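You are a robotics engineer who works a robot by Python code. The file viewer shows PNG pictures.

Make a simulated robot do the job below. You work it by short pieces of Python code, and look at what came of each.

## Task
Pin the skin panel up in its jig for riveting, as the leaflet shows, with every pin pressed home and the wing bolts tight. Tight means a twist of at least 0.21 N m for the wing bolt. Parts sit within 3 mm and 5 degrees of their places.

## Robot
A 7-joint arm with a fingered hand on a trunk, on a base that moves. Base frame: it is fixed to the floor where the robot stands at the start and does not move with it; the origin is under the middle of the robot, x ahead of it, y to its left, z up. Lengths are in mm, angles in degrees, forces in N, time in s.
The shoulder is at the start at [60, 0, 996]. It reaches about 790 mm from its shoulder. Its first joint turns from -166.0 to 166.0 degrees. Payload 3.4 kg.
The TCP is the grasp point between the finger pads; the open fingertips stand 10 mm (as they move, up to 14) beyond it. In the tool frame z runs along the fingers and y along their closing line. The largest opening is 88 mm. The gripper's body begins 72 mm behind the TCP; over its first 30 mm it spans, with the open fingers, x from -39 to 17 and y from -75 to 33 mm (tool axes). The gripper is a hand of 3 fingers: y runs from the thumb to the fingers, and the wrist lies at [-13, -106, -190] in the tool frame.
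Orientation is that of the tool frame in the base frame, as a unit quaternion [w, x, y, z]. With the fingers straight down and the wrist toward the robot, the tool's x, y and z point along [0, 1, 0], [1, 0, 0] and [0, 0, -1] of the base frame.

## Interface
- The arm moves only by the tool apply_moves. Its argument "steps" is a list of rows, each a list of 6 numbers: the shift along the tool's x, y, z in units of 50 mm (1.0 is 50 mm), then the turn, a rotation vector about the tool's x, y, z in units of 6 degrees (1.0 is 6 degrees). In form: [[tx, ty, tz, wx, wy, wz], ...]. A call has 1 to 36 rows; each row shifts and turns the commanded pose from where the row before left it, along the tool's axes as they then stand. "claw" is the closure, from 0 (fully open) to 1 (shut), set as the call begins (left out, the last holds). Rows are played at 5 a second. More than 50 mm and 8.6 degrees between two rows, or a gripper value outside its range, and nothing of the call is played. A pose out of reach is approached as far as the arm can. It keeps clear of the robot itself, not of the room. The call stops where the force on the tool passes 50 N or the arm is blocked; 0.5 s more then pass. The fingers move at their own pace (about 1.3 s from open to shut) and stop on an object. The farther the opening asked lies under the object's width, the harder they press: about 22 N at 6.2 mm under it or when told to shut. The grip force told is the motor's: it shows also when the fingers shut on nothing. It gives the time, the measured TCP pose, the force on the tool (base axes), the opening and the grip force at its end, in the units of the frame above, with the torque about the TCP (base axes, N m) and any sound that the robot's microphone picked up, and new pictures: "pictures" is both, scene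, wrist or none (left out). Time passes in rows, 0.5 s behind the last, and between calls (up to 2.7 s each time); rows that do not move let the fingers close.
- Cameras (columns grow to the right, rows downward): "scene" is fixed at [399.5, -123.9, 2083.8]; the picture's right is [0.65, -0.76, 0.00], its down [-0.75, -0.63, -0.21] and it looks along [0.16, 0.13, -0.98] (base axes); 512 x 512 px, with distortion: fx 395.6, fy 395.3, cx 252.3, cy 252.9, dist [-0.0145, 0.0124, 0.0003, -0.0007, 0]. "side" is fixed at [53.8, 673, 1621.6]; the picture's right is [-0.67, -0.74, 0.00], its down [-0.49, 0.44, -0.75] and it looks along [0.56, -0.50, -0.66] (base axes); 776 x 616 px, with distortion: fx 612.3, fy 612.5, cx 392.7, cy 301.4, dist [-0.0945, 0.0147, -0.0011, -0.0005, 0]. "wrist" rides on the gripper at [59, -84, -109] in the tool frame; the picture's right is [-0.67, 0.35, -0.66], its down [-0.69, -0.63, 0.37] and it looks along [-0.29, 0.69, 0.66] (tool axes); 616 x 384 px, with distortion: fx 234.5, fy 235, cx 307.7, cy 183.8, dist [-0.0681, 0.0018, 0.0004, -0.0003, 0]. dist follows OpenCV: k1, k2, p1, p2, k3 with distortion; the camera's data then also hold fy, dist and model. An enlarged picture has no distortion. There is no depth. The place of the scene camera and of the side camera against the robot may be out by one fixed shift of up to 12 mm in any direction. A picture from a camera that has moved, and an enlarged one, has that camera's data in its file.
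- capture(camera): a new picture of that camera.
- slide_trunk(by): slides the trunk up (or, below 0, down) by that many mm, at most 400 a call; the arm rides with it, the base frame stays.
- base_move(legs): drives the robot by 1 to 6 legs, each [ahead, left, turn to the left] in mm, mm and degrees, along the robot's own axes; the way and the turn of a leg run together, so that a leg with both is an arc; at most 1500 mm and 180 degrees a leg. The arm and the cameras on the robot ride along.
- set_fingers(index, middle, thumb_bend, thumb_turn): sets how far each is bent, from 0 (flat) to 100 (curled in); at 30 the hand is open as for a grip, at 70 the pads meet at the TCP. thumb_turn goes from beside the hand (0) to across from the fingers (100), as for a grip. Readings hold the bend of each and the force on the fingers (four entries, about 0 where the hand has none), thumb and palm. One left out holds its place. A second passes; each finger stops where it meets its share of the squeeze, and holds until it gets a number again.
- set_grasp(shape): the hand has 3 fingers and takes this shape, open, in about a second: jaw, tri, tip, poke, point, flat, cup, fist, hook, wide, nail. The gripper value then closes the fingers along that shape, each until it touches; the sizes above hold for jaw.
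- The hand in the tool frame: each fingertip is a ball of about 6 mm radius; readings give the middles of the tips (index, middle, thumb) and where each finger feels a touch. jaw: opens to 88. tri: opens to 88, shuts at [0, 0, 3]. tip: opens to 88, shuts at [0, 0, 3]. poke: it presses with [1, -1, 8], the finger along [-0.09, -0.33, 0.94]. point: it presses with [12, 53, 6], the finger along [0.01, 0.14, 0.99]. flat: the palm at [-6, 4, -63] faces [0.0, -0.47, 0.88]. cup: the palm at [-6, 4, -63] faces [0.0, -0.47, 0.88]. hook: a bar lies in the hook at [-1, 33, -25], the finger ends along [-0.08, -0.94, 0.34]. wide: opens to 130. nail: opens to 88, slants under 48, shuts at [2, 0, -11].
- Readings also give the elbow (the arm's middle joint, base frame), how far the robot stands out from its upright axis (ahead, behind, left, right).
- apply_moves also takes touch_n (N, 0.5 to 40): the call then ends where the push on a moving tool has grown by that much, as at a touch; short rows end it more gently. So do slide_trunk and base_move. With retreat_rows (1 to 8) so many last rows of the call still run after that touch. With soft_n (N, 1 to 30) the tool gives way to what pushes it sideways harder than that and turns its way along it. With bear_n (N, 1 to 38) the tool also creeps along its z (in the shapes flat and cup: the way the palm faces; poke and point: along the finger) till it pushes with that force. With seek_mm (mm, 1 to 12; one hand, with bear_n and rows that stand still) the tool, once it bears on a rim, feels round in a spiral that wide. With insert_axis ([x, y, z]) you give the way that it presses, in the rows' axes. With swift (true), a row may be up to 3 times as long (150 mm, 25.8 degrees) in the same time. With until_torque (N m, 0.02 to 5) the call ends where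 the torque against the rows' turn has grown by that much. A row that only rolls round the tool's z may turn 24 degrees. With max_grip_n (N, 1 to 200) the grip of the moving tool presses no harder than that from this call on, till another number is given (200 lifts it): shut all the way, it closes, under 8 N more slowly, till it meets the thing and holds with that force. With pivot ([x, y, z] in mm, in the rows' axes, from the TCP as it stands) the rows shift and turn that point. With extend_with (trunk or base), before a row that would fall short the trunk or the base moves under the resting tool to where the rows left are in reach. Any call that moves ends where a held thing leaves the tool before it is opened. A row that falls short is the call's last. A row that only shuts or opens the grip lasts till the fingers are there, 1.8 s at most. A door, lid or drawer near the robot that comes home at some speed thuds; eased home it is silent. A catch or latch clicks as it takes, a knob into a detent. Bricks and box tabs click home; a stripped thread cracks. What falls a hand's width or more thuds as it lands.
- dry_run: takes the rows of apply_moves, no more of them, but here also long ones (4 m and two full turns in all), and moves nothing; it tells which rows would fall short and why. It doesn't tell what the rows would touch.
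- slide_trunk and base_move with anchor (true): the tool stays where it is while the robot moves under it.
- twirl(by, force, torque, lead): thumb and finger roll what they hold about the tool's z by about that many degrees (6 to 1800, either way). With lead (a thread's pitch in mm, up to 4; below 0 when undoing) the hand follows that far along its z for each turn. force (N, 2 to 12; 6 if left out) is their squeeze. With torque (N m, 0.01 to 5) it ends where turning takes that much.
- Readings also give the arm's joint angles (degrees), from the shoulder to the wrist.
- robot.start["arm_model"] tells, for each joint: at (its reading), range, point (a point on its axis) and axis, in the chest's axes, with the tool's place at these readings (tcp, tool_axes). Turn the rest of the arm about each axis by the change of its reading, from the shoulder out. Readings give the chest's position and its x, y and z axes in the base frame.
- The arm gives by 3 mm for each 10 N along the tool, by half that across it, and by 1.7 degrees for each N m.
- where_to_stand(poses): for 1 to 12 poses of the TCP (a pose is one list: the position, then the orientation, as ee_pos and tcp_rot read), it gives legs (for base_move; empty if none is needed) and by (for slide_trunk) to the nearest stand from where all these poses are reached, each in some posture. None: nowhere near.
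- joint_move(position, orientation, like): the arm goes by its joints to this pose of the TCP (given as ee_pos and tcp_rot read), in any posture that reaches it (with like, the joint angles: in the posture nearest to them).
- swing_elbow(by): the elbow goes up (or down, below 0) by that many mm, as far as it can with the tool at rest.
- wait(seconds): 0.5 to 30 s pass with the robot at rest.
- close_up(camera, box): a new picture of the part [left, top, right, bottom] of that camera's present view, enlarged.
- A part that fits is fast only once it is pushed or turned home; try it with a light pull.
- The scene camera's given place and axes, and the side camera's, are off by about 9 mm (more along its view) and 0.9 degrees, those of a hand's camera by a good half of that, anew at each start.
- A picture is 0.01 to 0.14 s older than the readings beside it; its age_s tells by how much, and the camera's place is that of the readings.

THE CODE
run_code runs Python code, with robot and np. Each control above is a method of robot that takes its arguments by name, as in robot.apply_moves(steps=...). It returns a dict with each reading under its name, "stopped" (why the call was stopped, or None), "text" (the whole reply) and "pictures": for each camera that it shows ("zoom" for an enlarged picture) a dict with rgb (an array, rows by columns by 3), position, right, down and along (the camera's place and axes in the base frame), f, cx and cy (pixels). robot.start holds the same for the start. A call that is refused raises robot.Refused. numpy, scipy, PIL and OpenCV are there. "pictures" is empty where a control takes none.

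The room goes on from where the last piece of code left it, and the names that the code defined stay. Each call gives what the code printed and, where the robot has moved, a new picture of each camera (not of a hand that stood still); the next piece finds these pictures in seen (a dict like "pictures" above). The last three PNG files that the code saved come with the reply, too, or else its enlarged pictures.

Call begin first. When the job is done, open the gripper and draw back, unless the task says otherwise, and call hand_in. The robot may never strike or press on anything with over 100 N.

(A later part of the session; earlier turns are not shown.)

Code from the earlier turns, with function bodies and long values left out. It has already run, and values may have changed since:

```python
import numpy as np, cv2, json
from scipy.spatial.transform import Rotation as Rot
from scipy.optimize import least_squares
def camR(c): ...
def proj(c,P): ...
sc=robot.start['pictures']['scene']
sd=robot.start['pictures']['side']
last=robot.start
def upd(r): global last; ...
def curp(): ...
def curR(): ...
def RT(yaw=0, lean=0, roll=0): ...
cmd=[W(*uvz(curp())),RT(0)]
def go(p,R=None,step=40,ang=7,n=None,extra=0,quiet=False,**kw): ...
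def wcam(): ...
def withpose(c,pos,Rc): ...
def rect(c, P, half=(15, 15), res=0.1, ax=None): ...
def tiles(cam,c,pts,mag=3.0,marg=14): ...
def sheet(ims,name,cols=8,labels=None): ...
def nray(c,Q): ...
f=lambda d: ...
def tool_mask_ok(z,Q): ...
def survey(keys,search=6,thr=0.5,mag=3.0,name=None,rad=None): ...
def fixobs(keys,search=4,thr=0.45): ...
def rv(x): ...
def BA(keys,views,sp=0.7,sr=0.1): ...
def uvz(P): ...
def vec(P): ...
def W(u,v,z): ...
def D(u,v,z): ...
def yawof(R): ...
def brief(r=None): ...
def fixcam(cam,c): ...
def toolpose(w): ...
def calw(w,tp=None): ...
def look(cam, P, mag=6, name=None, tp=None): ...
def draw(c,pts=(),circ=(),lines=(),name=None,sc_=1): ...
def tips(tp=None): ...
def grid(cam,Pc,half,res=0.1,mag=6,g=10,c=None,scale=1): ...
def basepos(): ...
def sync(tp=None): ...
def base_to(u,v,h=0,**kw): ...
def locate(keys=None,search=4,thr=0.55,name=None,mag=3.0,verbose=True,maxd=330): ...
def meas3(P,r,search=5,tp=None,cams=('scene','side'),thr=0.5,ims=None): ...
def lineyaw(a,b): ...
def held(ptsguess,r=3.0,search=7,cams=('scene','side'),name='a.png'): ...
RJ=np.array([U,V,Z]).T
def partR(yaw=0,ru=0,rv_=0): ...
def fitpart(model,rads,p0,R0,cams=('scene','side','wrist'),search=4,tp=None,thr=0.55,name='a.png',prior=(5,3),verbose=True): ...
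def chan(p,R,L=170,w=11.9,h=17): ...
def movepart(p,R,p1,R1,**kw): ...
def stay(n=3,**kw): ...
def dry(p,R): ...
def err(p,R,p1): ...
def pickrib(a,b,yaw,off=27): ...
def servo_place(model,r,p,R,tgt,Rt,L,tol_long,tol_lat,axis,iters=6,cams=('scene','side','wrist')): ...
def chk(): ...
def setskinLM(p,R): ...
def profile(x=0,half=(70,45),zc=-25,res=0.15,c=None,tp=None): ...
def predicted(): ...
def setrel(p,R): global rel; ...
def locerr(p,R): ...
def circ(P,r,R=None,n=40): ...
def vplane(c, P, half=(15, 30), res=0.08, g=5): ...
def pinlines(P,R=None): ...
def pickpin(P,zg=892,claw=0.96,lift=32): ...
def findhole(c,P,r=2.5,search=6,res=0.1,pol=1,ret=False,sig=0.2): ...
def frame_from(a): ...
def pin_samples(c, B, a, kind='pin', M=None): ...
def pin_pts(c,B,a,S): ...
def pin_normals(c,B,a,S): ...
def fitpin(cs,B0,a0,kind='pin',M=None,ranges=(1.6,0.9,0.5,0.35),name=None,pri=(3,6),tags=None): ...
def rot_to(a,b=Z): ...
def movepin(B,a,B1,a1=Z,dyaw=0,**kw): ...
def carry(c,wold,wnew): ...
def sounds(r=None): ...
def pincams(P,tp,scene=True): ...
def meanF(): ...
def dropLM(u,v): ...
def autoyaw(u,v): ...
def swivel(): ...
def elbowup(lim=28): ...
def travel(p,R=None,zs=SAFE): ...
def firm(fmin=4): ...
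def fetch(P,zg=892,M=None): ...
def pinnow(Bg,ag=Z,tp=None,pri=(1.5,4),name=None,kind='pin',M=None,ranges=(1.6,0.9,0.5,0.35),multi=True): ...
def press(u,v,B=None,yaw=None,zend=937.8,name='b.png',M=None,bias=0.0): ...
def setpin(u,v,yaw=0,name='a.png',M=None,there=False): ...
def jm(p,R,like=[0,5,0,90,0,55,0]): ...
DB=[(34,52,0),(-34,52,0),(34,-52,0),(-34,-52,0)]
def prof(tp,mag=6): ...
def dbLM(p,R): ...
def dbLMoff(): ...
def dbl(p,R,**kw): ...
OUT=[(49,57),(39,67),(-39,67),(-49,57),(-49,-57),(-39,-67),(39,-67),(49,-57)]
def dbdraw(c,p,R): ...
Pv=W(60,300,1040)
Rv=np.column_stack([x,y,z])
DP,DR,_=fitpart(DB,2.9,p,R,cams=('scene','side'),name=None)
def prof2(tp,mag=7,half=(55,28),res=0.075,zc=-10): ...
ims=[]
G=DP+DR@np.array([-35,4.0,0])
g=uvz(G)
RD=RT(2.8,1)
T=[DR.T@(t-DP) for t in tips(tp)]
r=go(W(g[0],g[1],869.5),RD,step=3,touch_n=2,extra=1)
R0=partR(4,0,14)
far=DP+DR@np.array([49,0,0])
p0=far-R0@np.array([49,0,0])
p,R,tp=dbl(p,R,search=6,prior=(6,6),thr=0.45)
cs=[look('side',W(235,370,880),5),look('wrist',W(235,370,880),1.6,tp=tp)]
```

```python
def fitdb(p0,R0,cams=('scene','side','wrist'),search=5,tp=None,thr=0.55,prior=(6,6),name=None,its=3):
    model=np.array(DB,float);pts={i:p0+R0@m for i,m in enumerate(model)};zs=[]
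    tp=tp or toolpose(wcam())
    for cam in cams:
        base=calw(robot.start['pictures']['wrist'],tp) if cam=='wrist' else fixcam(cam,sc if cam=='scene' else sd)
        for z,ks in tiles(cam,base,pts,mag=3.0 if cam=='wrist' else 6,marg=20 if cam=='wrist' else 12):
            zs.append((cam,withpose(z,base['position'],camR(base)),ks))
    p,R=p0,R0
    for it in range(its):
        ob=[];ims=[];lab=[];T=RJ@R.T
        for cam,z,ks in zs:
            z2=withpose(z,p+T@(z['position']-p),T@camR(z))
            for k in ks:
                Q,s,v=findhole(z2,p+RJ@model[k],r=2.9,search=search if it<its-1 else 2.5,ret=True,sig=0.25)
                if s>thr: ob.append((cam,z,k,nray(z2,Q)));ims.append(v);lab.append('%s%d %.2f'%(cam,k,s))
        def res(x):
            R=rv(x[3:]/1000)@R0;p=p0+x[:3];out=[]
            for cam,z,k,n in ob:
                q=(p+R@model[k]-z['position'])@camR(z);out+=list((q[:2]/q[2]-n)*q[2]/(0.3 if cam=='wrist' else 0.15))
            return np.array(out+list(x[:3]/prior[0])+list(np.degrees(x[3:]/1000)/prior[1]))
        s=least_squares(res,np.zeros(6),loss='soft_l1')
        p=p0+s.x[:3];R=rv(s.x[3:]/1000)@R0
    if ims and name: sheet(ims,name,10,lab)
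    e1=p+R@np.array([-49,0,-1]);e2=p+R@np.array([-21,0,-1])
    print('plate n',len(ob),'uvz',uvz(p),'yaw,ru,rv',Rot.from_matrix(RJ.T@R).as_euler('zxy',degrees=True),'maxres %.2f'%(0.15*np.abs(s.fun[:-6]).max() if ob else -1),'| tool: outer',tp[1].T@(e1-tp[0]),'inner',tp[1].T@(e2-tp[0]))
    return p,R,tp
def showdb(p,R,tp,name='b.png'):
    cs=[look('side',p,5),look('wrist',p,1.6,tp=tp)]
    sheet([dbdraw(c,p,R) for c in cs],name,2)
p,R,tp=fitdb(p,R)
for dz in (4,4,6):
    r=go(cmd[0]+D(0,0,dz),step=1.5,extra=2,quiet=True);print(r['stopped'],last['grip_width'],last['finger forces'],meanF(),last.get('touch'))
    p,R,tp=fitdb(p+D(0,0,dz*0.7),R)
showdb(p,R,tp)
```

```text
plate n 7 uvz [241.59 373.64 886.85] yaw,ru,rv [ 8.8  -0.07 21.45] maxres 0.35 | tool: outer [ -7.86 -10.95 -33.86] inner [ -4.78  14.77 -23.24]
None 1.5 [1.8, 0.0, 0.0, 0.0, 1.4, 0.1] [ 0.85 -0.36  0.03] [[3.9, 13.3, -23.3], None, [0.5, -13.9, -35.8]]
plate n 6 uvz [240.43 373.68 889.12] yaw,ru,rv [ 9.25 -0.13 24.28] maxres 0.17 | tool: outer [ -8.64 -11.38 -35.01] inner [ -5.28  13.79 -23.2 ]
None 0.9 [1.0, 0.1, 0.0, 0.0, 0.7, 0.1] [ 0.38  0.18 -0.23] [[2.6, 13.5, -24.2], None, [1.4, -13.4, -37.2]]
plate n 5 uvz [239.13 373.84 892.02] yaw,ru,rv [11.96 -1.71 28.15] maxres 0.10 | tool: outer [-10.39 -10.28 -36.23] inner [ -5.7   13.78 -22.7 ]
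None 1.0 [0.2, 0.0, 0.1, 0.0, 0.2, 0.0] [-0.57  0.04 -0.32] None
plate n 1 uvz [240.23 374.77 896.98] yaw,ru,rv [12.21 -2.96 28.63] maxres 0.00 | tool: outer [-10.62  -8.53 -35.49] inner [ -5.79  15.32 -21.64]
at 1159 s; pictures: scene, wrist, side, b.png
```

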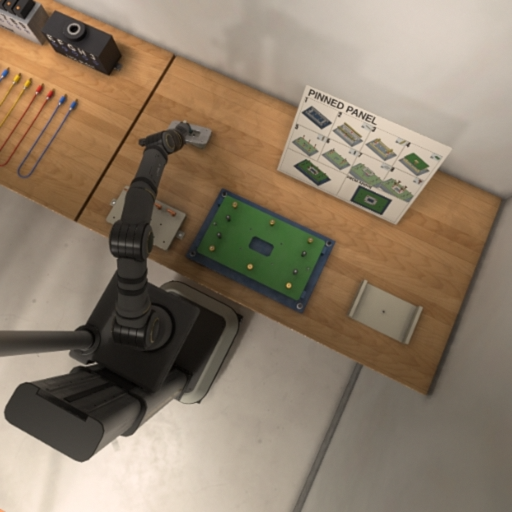

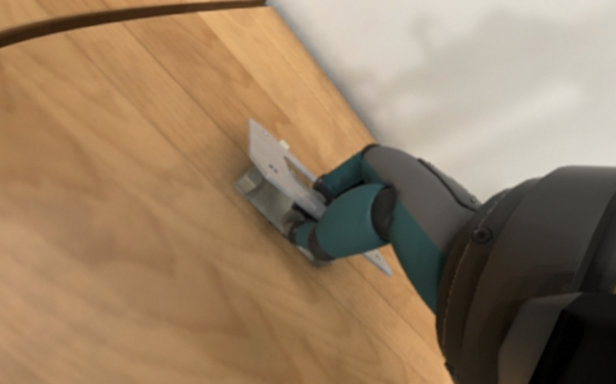

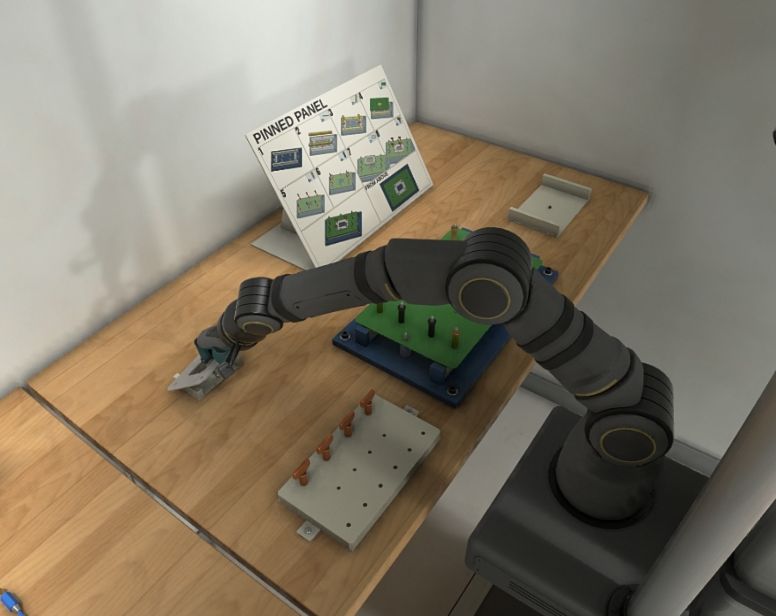

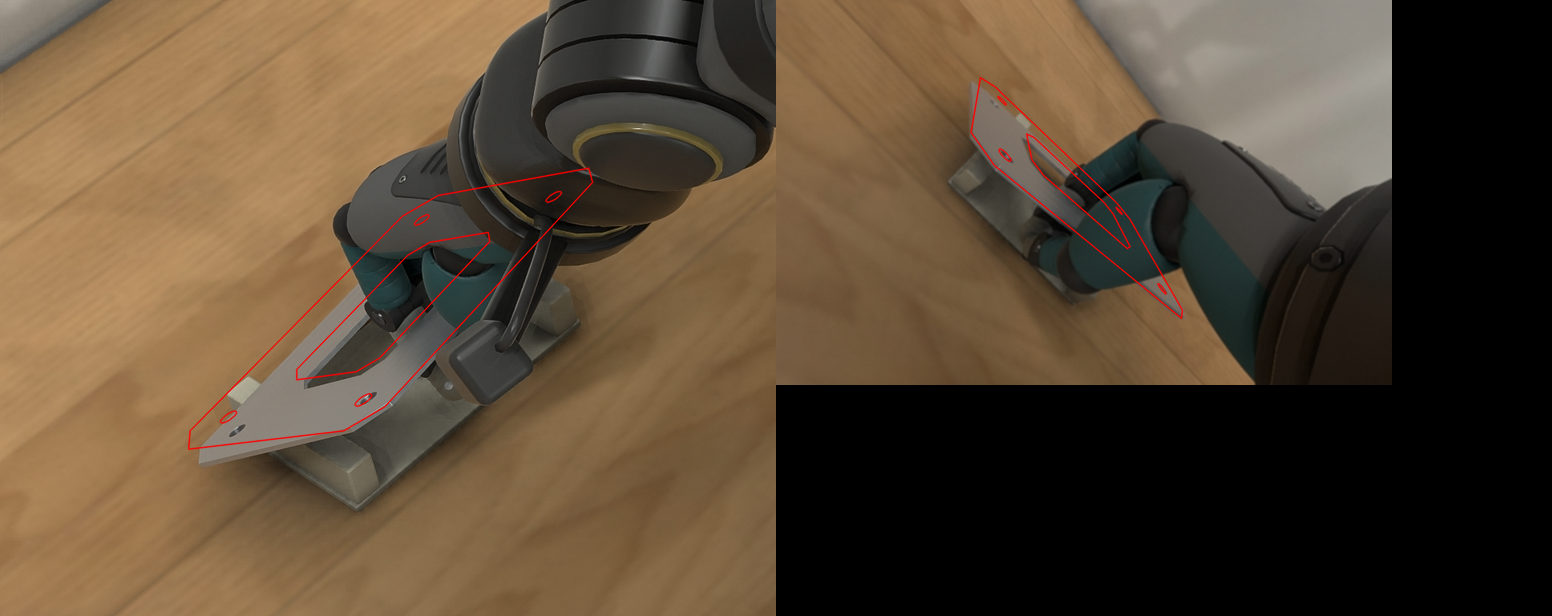

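```python
piv=np.array([0,14,-23.])
Pi=cmd[0]+cmd[1]@piv;print(uvz(Pi))
Rb=RT(3,-22)
Pi2=Pi+D(3,0,-13)
print(dry(Pi2-Rb@piv,Rb)[:300])
print(uvz(Pi2-Rb@piv))
```

```text
[220.16 375.88 906.74]
every row is in reach
fingertips at the last pose, as now bent (base frame): [[722.0, 446.0, 874.0], [724.0, 434.0, 875.0], [719.0, 441.0, 878.0]]
[201.59 374.75 877.66]
at 1159 s; pictures: scene, wrist, side
```

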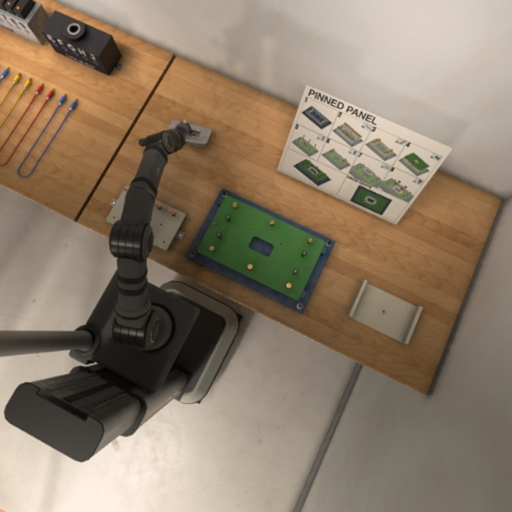

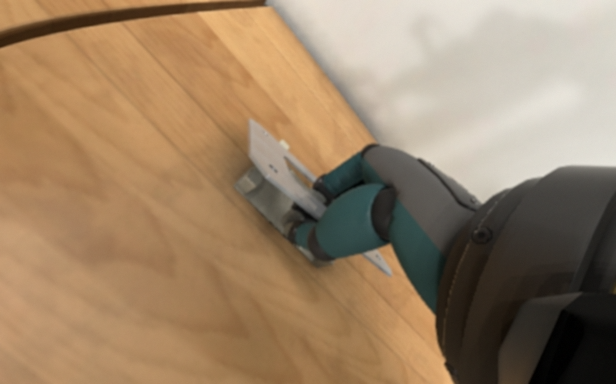

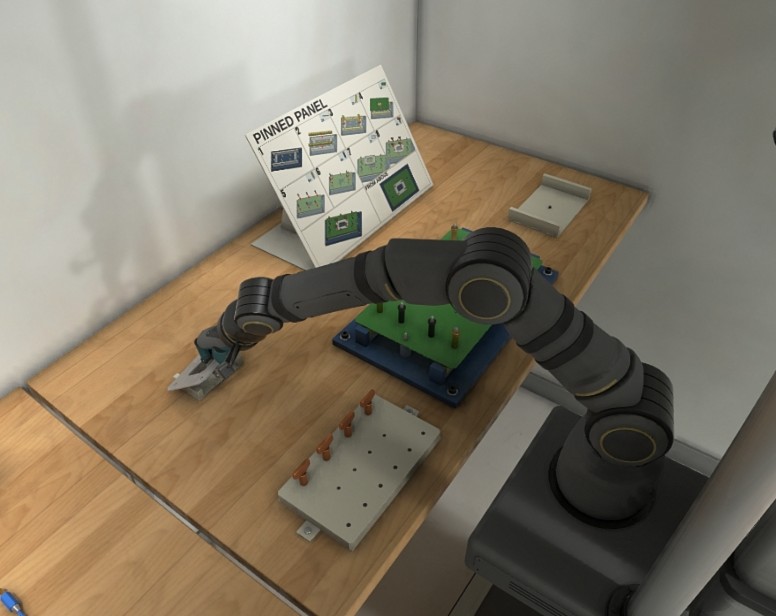

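```python
R1=RT(3,1)
r=go(Pi+D(1,0,-12)-R1@piv,R1,step=2,touch_n=4,extra=1)
stay(3,claw=1-9/88,quiet=True);print(last['grip_width'],last['finger forces'])
for L in (-7,-14,-21):
    R1=RT(3,L);r=go(Pi+D(1,0,-12)-R1@piv,R1,ang=2,touch_n=4,extra=1,quiet=True);print(L,r['stopped'],last['grip_width'],last['finger forces'],meanF())
    if r['stopped']: break
R0=partR(7,0,20);p0=cmd[0]+cmd[1]@np.array([-3,14,-22])+R0@np.array([21,0,1])
p,R,tp=fitdb(p0,R0,search=7,thr=0.5,name='a.png');showdb(p,R,tp);brief()
```

```text
t 1160.9 uvz [207.16 376.14 872.7 ] yaw 3.1 F [ 0.56 -0.23  0.2 ] M [0. 0. 0.] w 1.0 g 13.5 stop None J [-17.1  42.5   4.   75.5 -27.6  27.6  36.3]
8.6 [0.2, 0.1, 0.1, 0.0, 0.2, 0.0]
-7 None 10.8 [0.4, 0.1, 0.1, 0.1, 0.4, 0.1] [ 0.17  0.27 -0.6 ]
-14 None 5.5 [1.2, 0.1, 0.0, 0.0, 1.0, 0.0] [ 0.06 -0.63 -0.7 ]
-21 None 9.4 [1.7, 0.0, 0.1, 0.1, 1.6, 0.0] [-0.41 -0.01 -0.2 ]
plate n 2 uvz [234.26 380.86 892.64] yaw,ru,rv [ 3.39 -1.67 18.18] maxres 0.02 | tool: outer [  3.21 -22.13 -21.34] inner [  3.47   5.83 -22.77]
t 1167.0 uvz [200.36 375.17 879.7 ] yaw 2.9 F [-0.41 -0.01 -0.2 ] M [ 0.01 -0.02  0.02] w 9.4 g 8.0 stop None J [-13.6  63.8  13.7  32.6 -17.6  69.3  18.8]
at 1167 s; pictures: scene, wrist, side, a.png, b.png
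```

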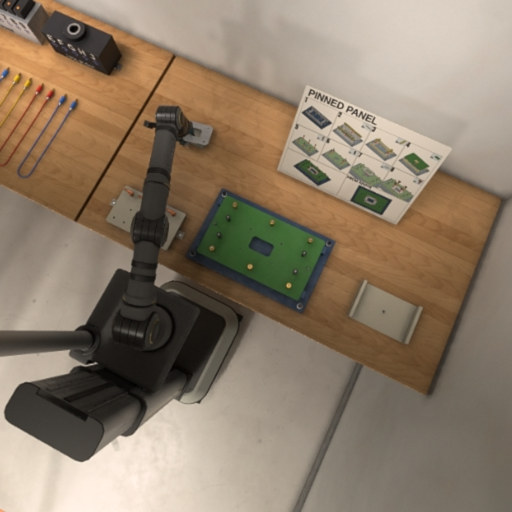

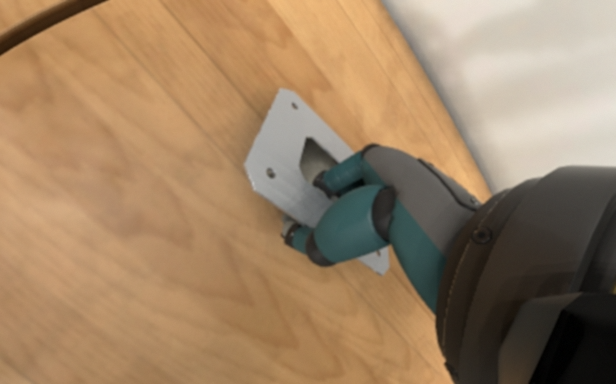

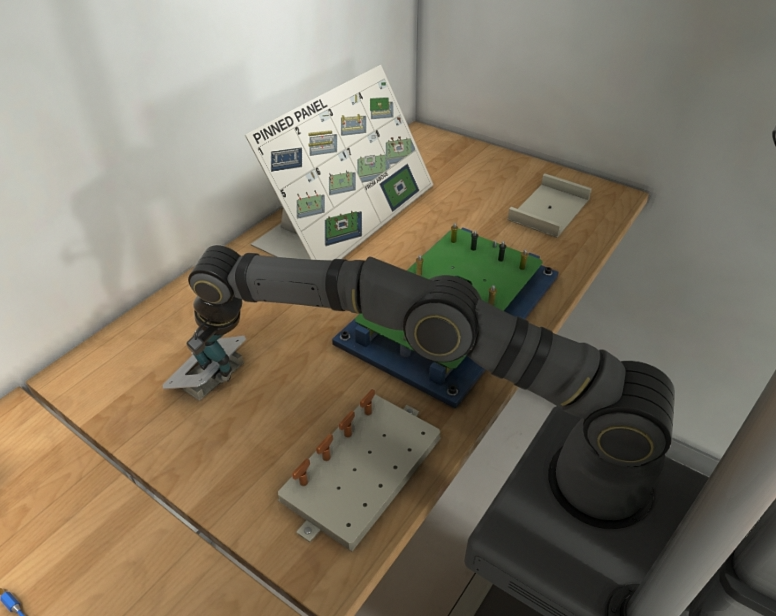

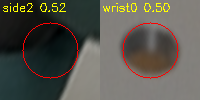

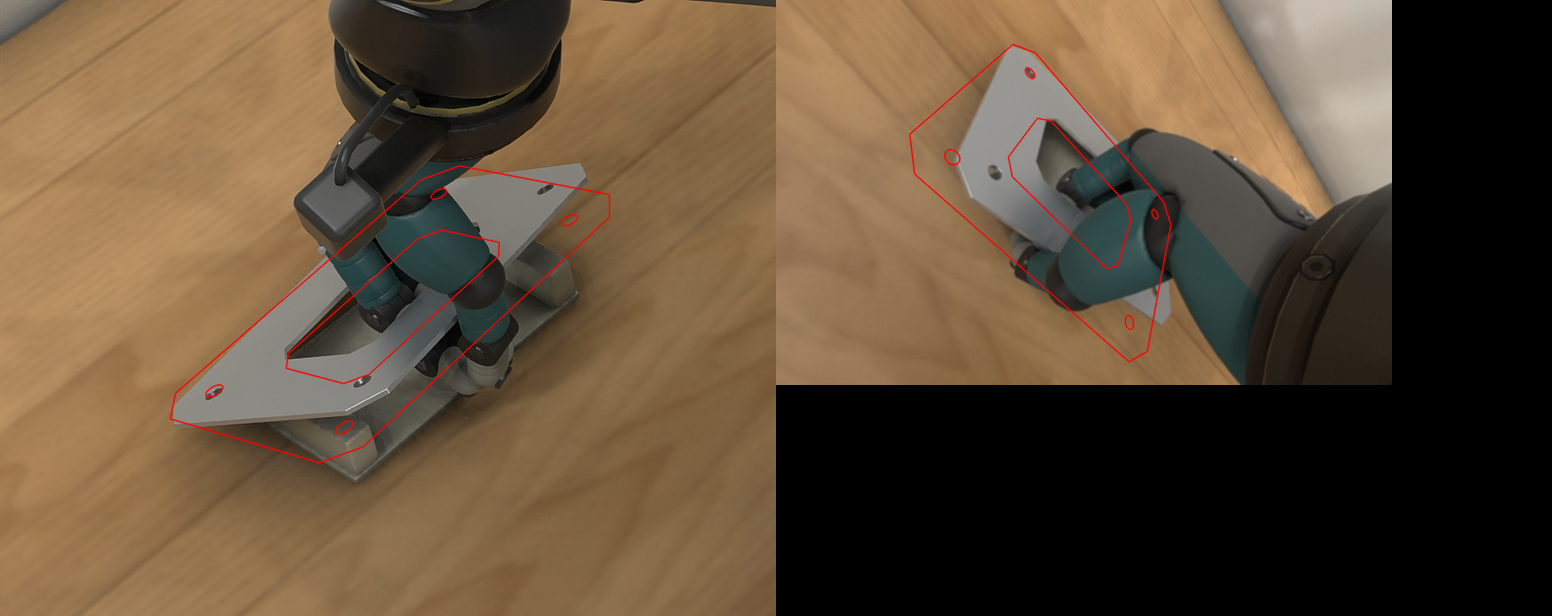

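```python
cs=[look('side',p,5),look('wrist',p,1.6,tp=tp)]
def seedfit(cs,obs,p0,R0):
    def res(x):
        R=rv(x[3:]/100)@R0;p=p0+x[:3]
        return np.concatenate([proj(cs[ci],np.array([p+R@np.array(DB[k],float)]))[0]-np.array(px) for ci,k,px in obs])
    s=least_squares(res,np.zeros(6));print('seed res',np.abs(s.fun).max())
    return p0+s.x[:3],rv(s.x[3:]/100)@R0
p0,R0=seedfit(cs,[(0,0,(216,393)),(0,1,(362,381)),(0,3,(545,189)),(1,0,(254,74)),(1,1,(219,173)),(1,3,(379,292))],p,R)
p,R,tp=fitdb(p0,R0,search=2.5,thr=0.45,prior=(1,1),name='a.png');showdb(p,R,tp)
print(last.get('touch'),last['fingertips'],last['bend'])
```

```text
seed res 0.9964977723687127
plate n 7 uvz [246.73 375.6  887.53] yaw,ru,rv [15.19 -0.02 25.18] maxres 0.19 | tool: outer [-12.8   -7.86 -26.47] inner [ -6.75  19.42 -24.74]
[[5.5, 17.3, -25.0], None, [2.5, -10.3, -27.8]] [[4.2, 5.9, 1.0], [-8.7, 6.2, 0.9], [0.1, -1.9, -0.6]] [71.0, 71.0, 77.0, 100.0]
at 1167 s; pictures: a.png, b.png
```

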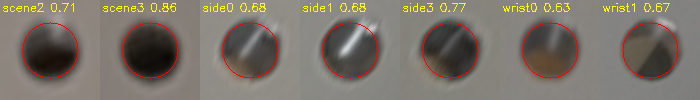

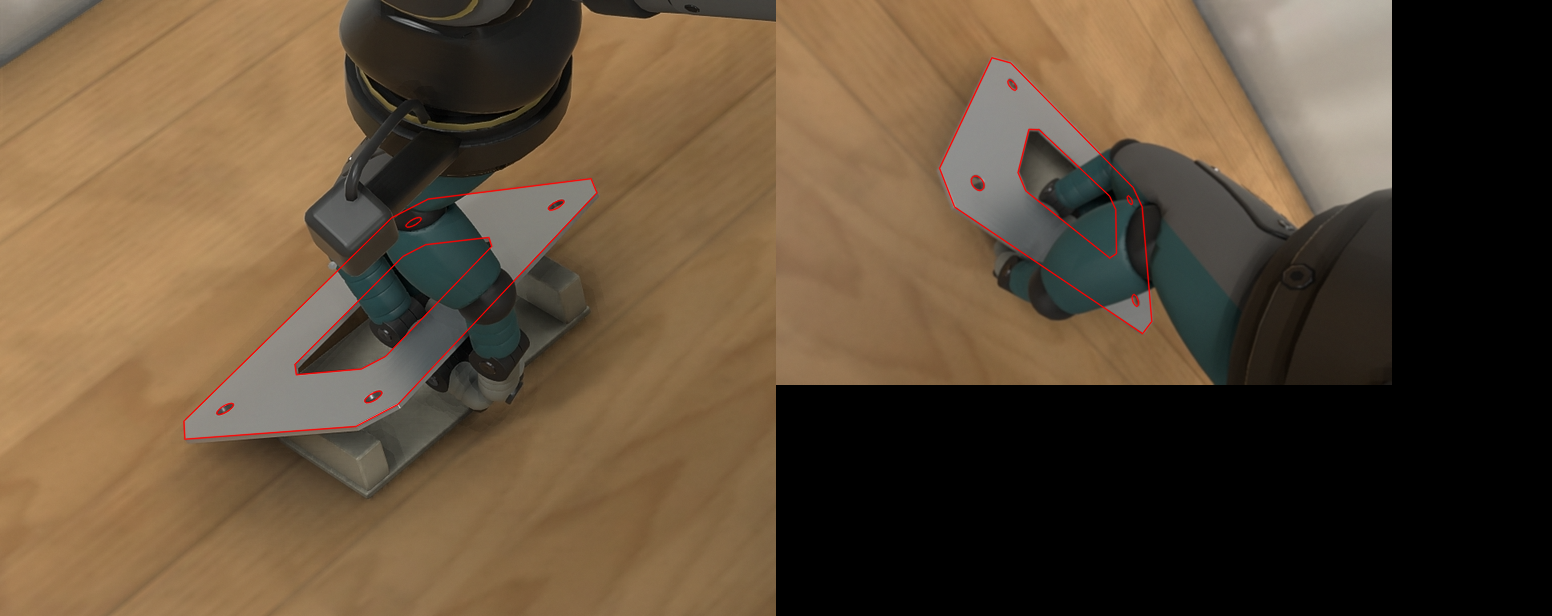

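```python
stay(5,claw=1.0,max_grip_n=200,quiet=True);print(last['grip_width'],last['grasp_force'],last['finger forces'],meanF(),last['fingertips'],last.get('touch'),last['bend'])
p,R,tp=fitdb(p,R,search=4,thr=0.5,prior=(3,3));showdb(p,R,tp)
```

```text
1.5 21.7 [3.3, 0.0, 0.0, 0.0, 3.0, 0.0] [ 0.53 -0.07  0.  ] [[5.0, -0.1, 0.6], [-8.7, 3.6, 1.6], [-0.7, 3.1, -1.2]] [[7.4, 14.7, -34.1], None, [1.9, -13.1, -38.0]] [73.0, 71.0, 75.0, 100.0]
plate n 0 uvz [246.73 375.6  887.53] yaw,ru,rv [15.19 -0.02 25.18] maxres -1.00 | tool: outer [-12.84  -7.96 -26.4 ] inner [ -6.78  19.32 -24.63]
at 1169 s; pictures: scene, wrist, side, b.png
```

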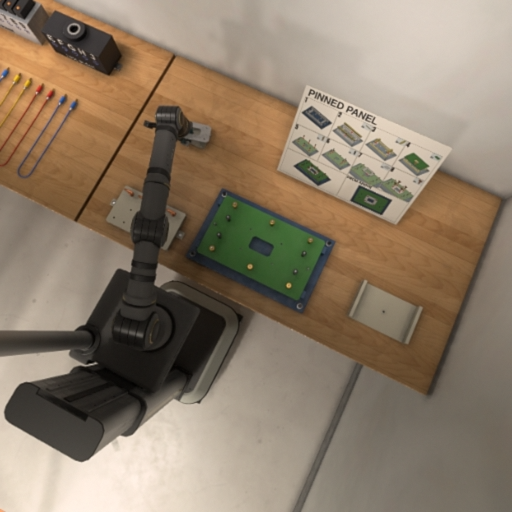

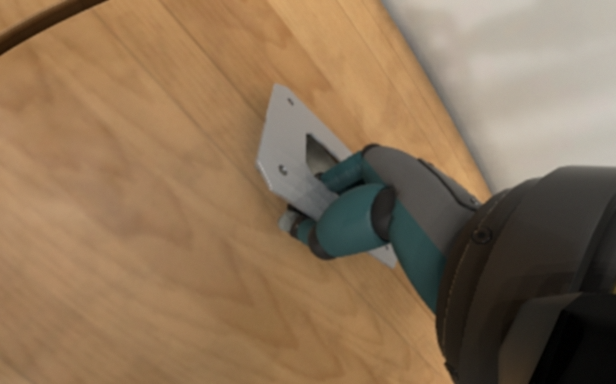

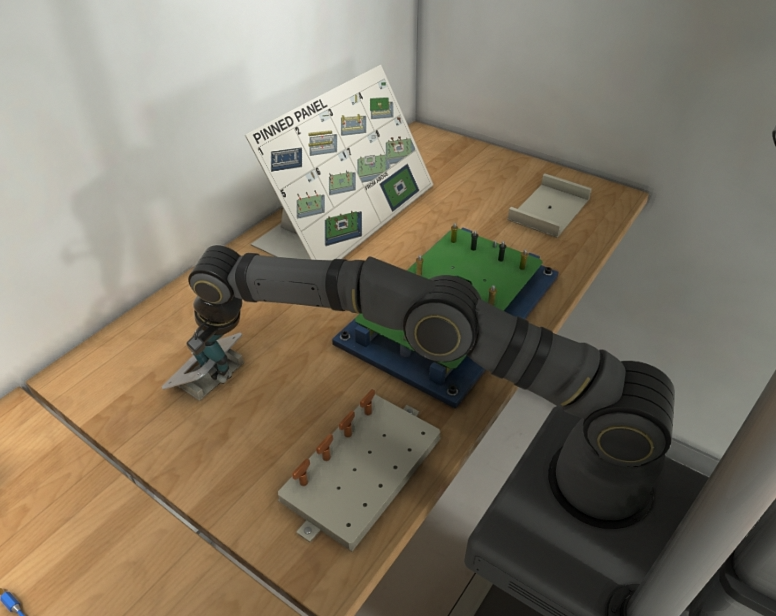

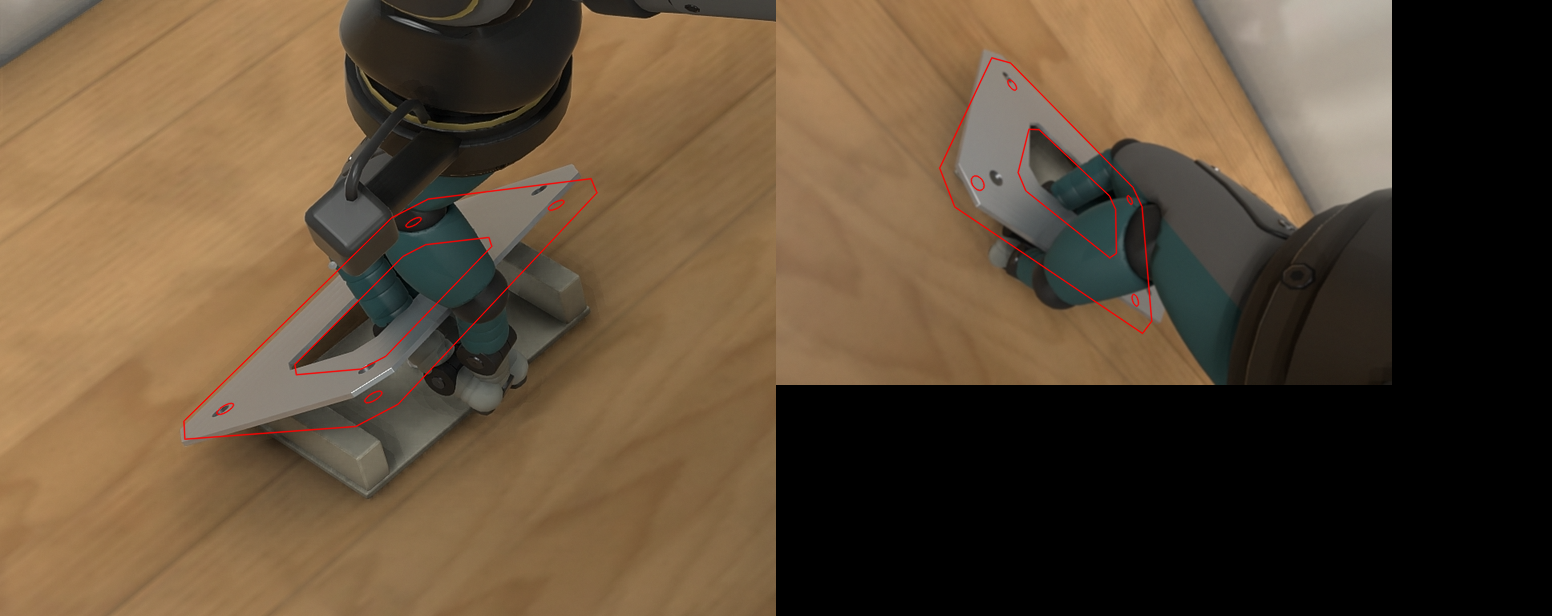

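```python
cs=[look('side',p,5),look('wrist',p,1.6,tp=tp)]
p0,R0=seedfit(cs,[(0,0,(221,412)),(0,1,(367,369)),(0,3,(539,191)),(1,0,(231,78)),(1,1,(220,178))],p,R)
p,R,tp=fitdb(p0,R0,search=2.5,thr=0.45,prior=(1,1))
for dz,du in ((4,-2),(4,-2),(6,-3)):
    r=go(cmd[0]+D(du,0,dz),step=1.5,extra=2,quiet=True);print(r['stopped'],last['grip_width'],last['finger forces'],meanF(),last.get('touch'))
    p,R,tp=fitdb(p+D(du,0,dz*0.8),R,search=4,thr=0.45)
showdb(p,R,tp);brief()
```

```text
seed res 1.4918578006070504
plate n 7 uvz [247.48 378.16 892.66] yaw,ru,rv [19.75  0.   32.28] maxres 0.26 | tool: outer [-14.28  -7.36 -37.01] inner [ -5.97  18.92 -32.11]
None 0.5 [2.8, 0.0, 0.0, 0.0, 2.5, 0.1] [-0.03  0.02 -0.35] [[7.5, 13.1, -34.9], None, [2.3, -12.9, -39.8]]
plate n 2 uvz [245.47 378.05 895.88] yaw,ru,rv [19.94 -0.08 32.26] maxres 0.00 | tool: outer [-14.37  -7.53 -37.71] inner [ -5.97  18.73 -32.82]
None 0.0 [3.6, 0.0, 0.1, 0.0, 3.1, 0.1] [ 0.26 -0.09 -0.85] [[6.7, 13.9, -33.9], None, [3.1, -13.9, -41.8]]
plate n 2 uvz [243.04 378.63 899.78] yaw,ru,rv [20.63 -1.02 32.15] maxres 0.00 | tool: outer [-14.38  -6.83 -37.33] inner [ -5.68  19.32 -32.38]
None 0.0 [3.4, 0.0, 0.0, 0.0, 3.0, 0.0] [ 0.34  0.4  -0.23] [[7.0, 13.9, -33.6], None, [3.4, -13.6, -40.7]]
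plate n 2 uvz [239.8  378.12 904.86] yaw,ru,rv [20.64 -0.05 32.59] maxres 0.00 | tool: outer [-14.35  -6.72 -36.88] inner [ -5.62  19.42 -31.91]
t 1172.8 uvz [192.46 374.35 891.9 ] yaw 2.9 F [ 0.   0.  -0.5] M [-0.04  0.04  0.02] w 0.0 g 21.3 stop None J [-13.1  59.7  13.7  37.7 -17.4  68.5  19.4]
at 1173 s; pictures: scene, wrist, side, b.png
```

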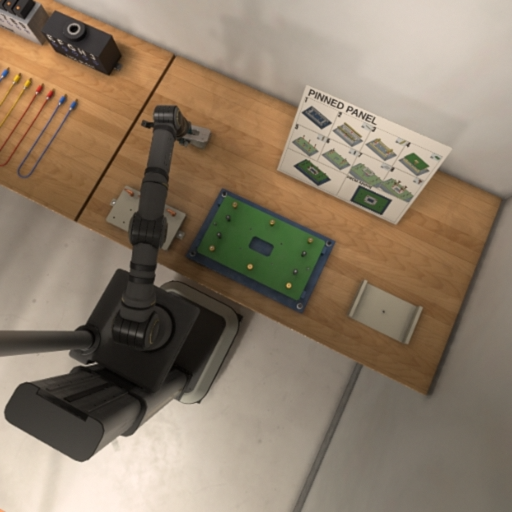

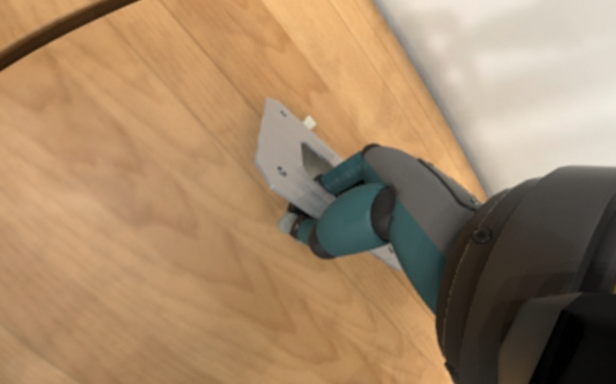

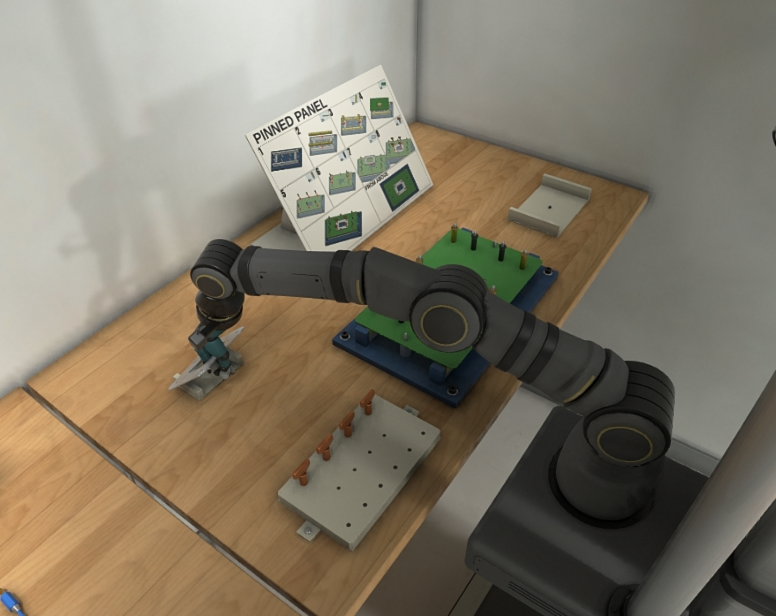

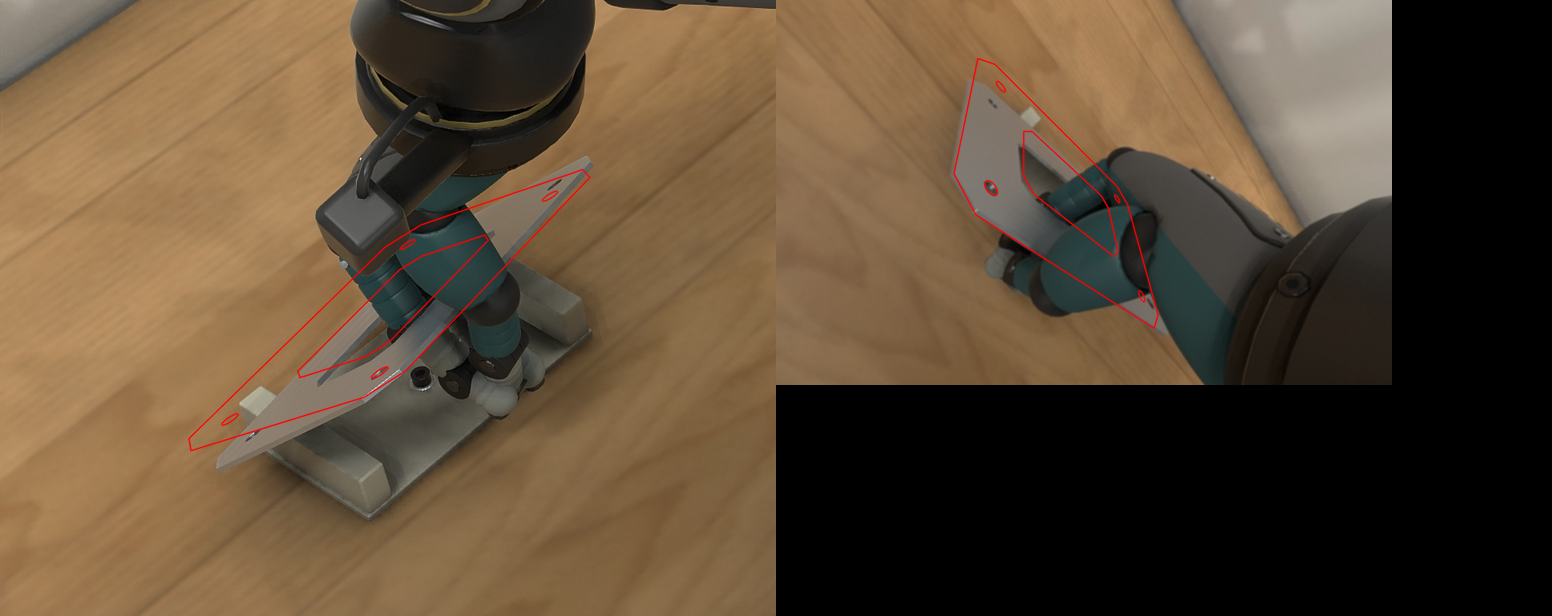

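```python
cs=[look('side',p,5),look('wrist',p,1.6,tp=tp)]
p0,R0=seedfit(cs,[(0,0,(252,436)),(0,1,(381,371)),(0,3,(555,184)),(1,0,(216,104)),(1,1,(216,188)),(1,3,(374,301))],p,R)
p,R,tp=fitdb(p0,R0,search=2.5,thr=0.45,prior=(0.7,0.7))
showdb(p,R,tp)
def corners(p,R): return [uvz(p+R@np.array([a,b,-2.])) for a,b in OUT]
print(np.round(corners(p,R),1))
print('plate axes in tool',tp[1].T@R)
```

```text
seed res 1.4960375956063672
plate n 6 uvz [236.82 375.37 903.13] yaw,ru,rv [17.48 -4.26 39.15] maxres 0.16 | tool: outer [-14.59  -8.17 -40.59] inner [ -7.24  17.42 -31.95]
[[255.3 444.1 878.9]
 [245.3 450.6 886.5]
 [188.7 427.3 934.8]
 [184.2 414.8 939.6]
 [215.8 306.3 924.3]
 [225.9 299.8 916.7]
 [282.5 323.2 868.4]
 [286.9 335.7 863.5]]
plate axes in tool [[ 0.26  0.96  0.04]
 [ 0.91 -0.26  0.31]
 [ 0.31 -0.05 -0.95]]
at 1173 s; pictures: b.png
```

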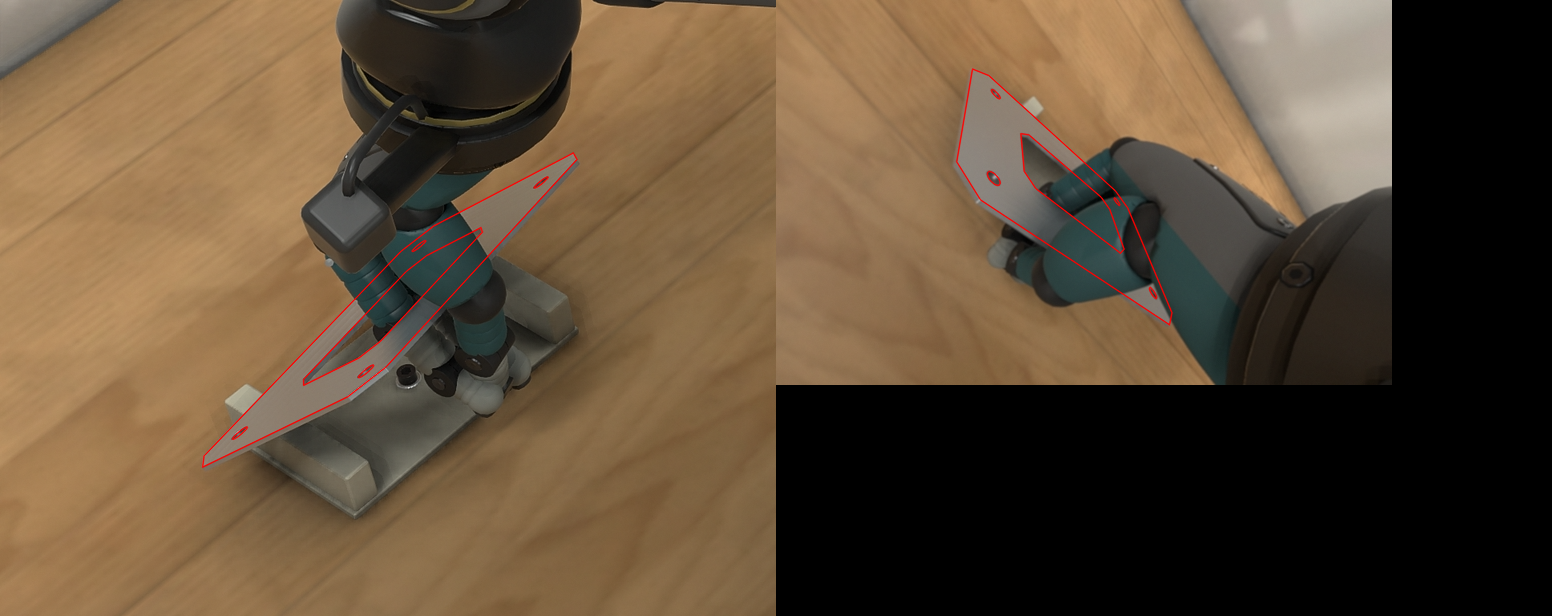

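```python
def follow(p,R,tp,**kw):
    tp2=toolpose(wcam());dR=tp2[1]@tp[1].T
    return fitdb(tp2[0]+dR@(p-tp[0]),dR@R,tp=tp2,**kw)
for dz,L in ((6,-18),(6,-12)):
    Pn=cmd[0]+cmd[1]@piv+D(-2,0,dz);R1=RT(3,L)
    r=go(Pn-R1@piv,R1,step=1.5,ang=1.2,extra=2,quiet=True);print(r['stopped'],last['grip_width'],last['finger forces'],meanF(),last.get('touch'))
    p,R,tp=follow(p,R,tp,search=5,thr=0.45)
showdb(p,R,tp);brief();print(np.round(corners(p,R),1))
```

```text
None 0.0 [3.6, 0.0, 0.1, 0.1, 3.3, 0.0] [-0.16  0.24 -0.99] [[7.3, 12.6, -33.0], None, [3.0, -14.3, -40.4]]
plate n 0 uvz [234.92 375.29 911.47] yaw,ru,rv [17.66 -4.02 36.21] maxres -1.00 | tool: outer [-14.59  -8.17 -40.59] inner [ -7.24  17.42 -31.95]
None 0.0 [2.8, 0.0, 0.0, 0.0, 2.4, 0.1] [ 0.54 -0.14 -0.18] [[6.6, 12.9, -33.9], None, [2.8, -14.3, -41.3]]
plate n 0 uvz [232.92 374.25 919.89] yaw,ru,rv [17.91 -3.57 30.03] maxres -1.00 | tool: outer [-14.59  -8.17 -40.59] inner [ -7.24  17.42 -31.95]
t 1175.6 uvz [190.85 373.6  902.3 ] yaw 3.0 F [ 0.54 -0.74 -0.1 ] M [ 0.01 -0.01  0.  ] w 0.0 g 22.2 stop None J [-12.1  46.8  12.2  59.7 -19.4  51.2  24.4]
[[255.  443.3 899.9]
 [243.9 449.7 905.8]
 [180.3 425.8 944.3]
 [175.2 413.2 948.2]
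 [208.9 305.  936.5]
 [220.  298.5 930.5]
 [283.5 322.5 892.1]
 [288.7 335.  888.2]]
at 1176 s; pictures: scene, wrist, side, b.png
```

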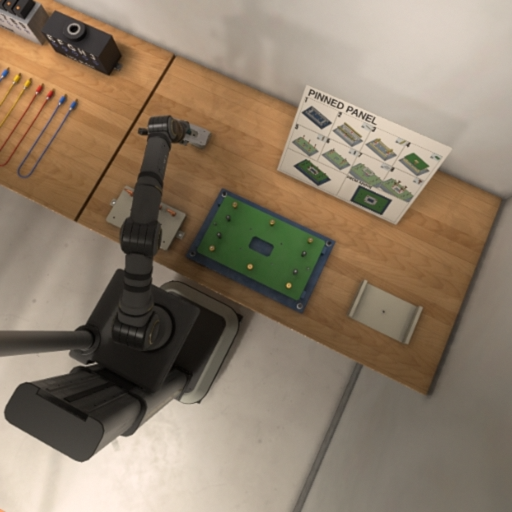

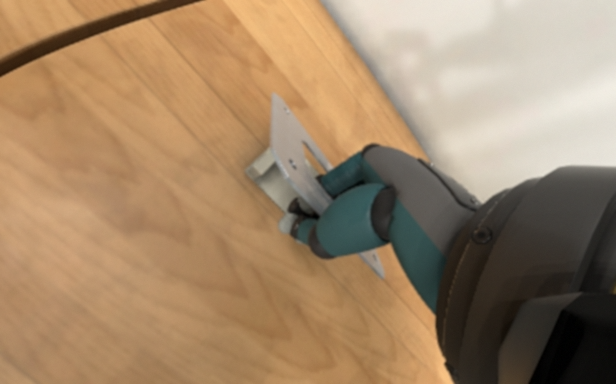

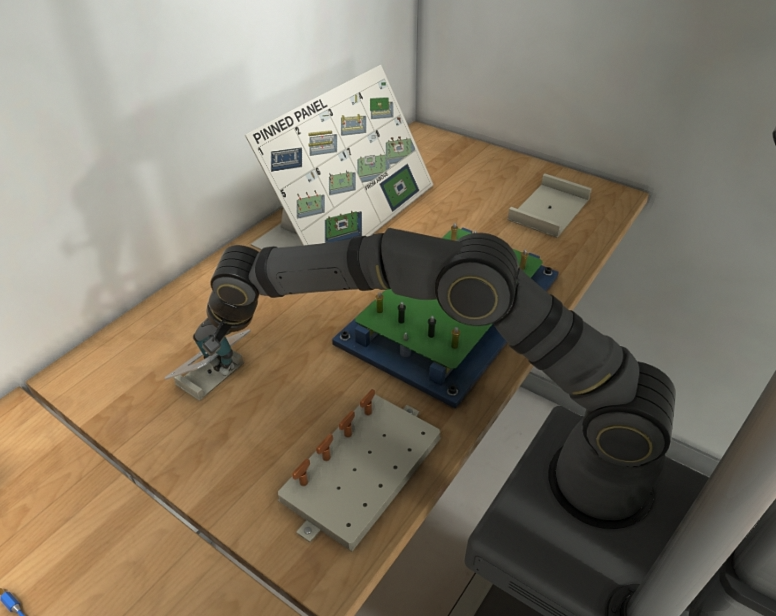

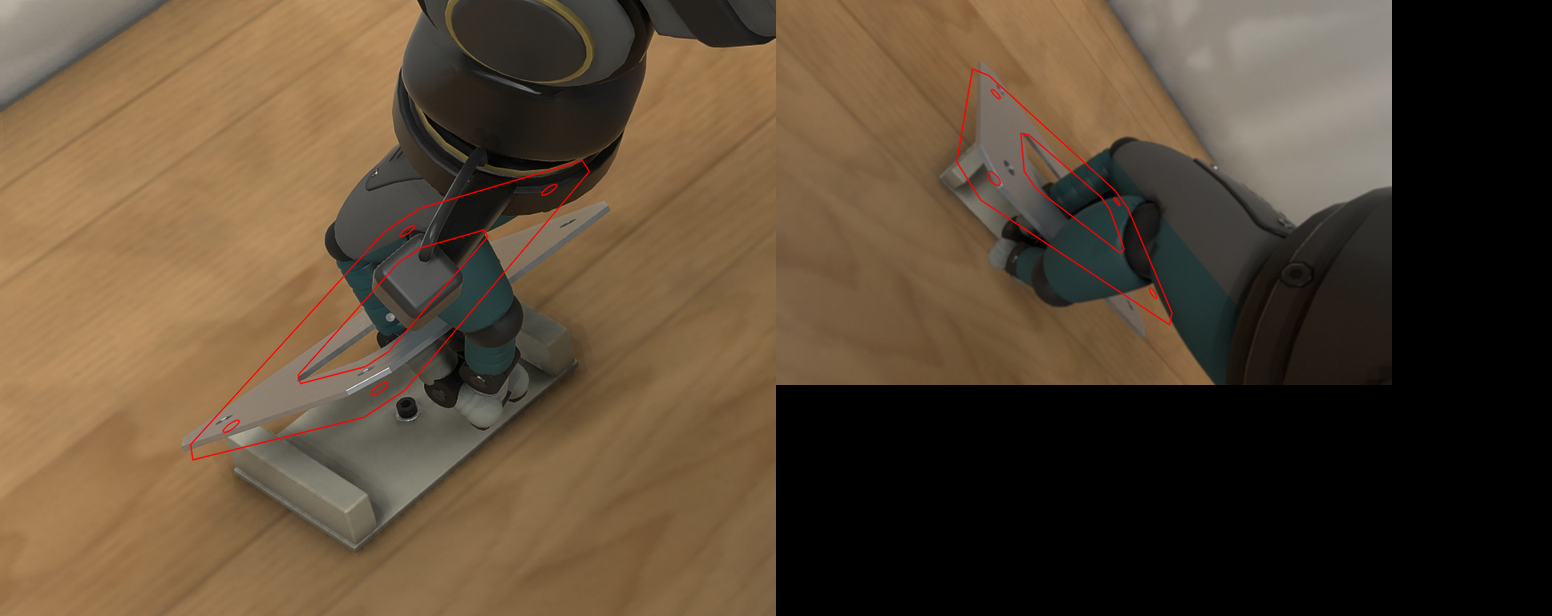

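```python
for dz,L in ((8,-6),(10,0),(10,0)):
    Pn=cmd[0]+cmd[1]@piv+D(-2,0,dz);R1=RT(3,L)
    r=go(Pn-R1@piv,R1,step=1.5,ang=1.2,extra=2,quiet=True);print(r['stopped'],last['grip_width'],last['finger forces'],meanF(),last.get('touch'))
tp=toolpose(wcam());Pc=tp[0]+tp[1]@np.array([0,30,-25])
cs=[look('side',Pc,5),look('wrist',Pc,1.6,tp=tp),look('scene',Pc,6)]
sheet([c['rgb'] for c in cs],'b.png',2);brief()
```

```text
None 0.0 [0.2, 0.0, 0.0, 0.0, 0.2, 0.0] [-0.07 -0.05 -0.61] [[4.6, 7.3, -18.9], None, None]
None 0.0 [0.2, 0.0, 0.0, 0.0, 0.1, 0.0] [-0.14 -0.15 -0.75] [[4.2, 3.4, -14.2], None, None]
None 0.0 [0.3, 0.1, 0.0, 0.0, 0.0, 0.0] [-0.01  0.27 -0.62] None
t 1180.9 uvz [190.06 374.61 926.4 ] yaw 3.0 F [ 0.06 -0.63 -0.6 ] M [0.03 0.02 0.01] w 0.0 g 21.8 stop None J [-15.3  35.2   7.2  76.9 -25.   34.7  32.9]
at 1181 s; pictures: scene, wrist, side, b.png
```

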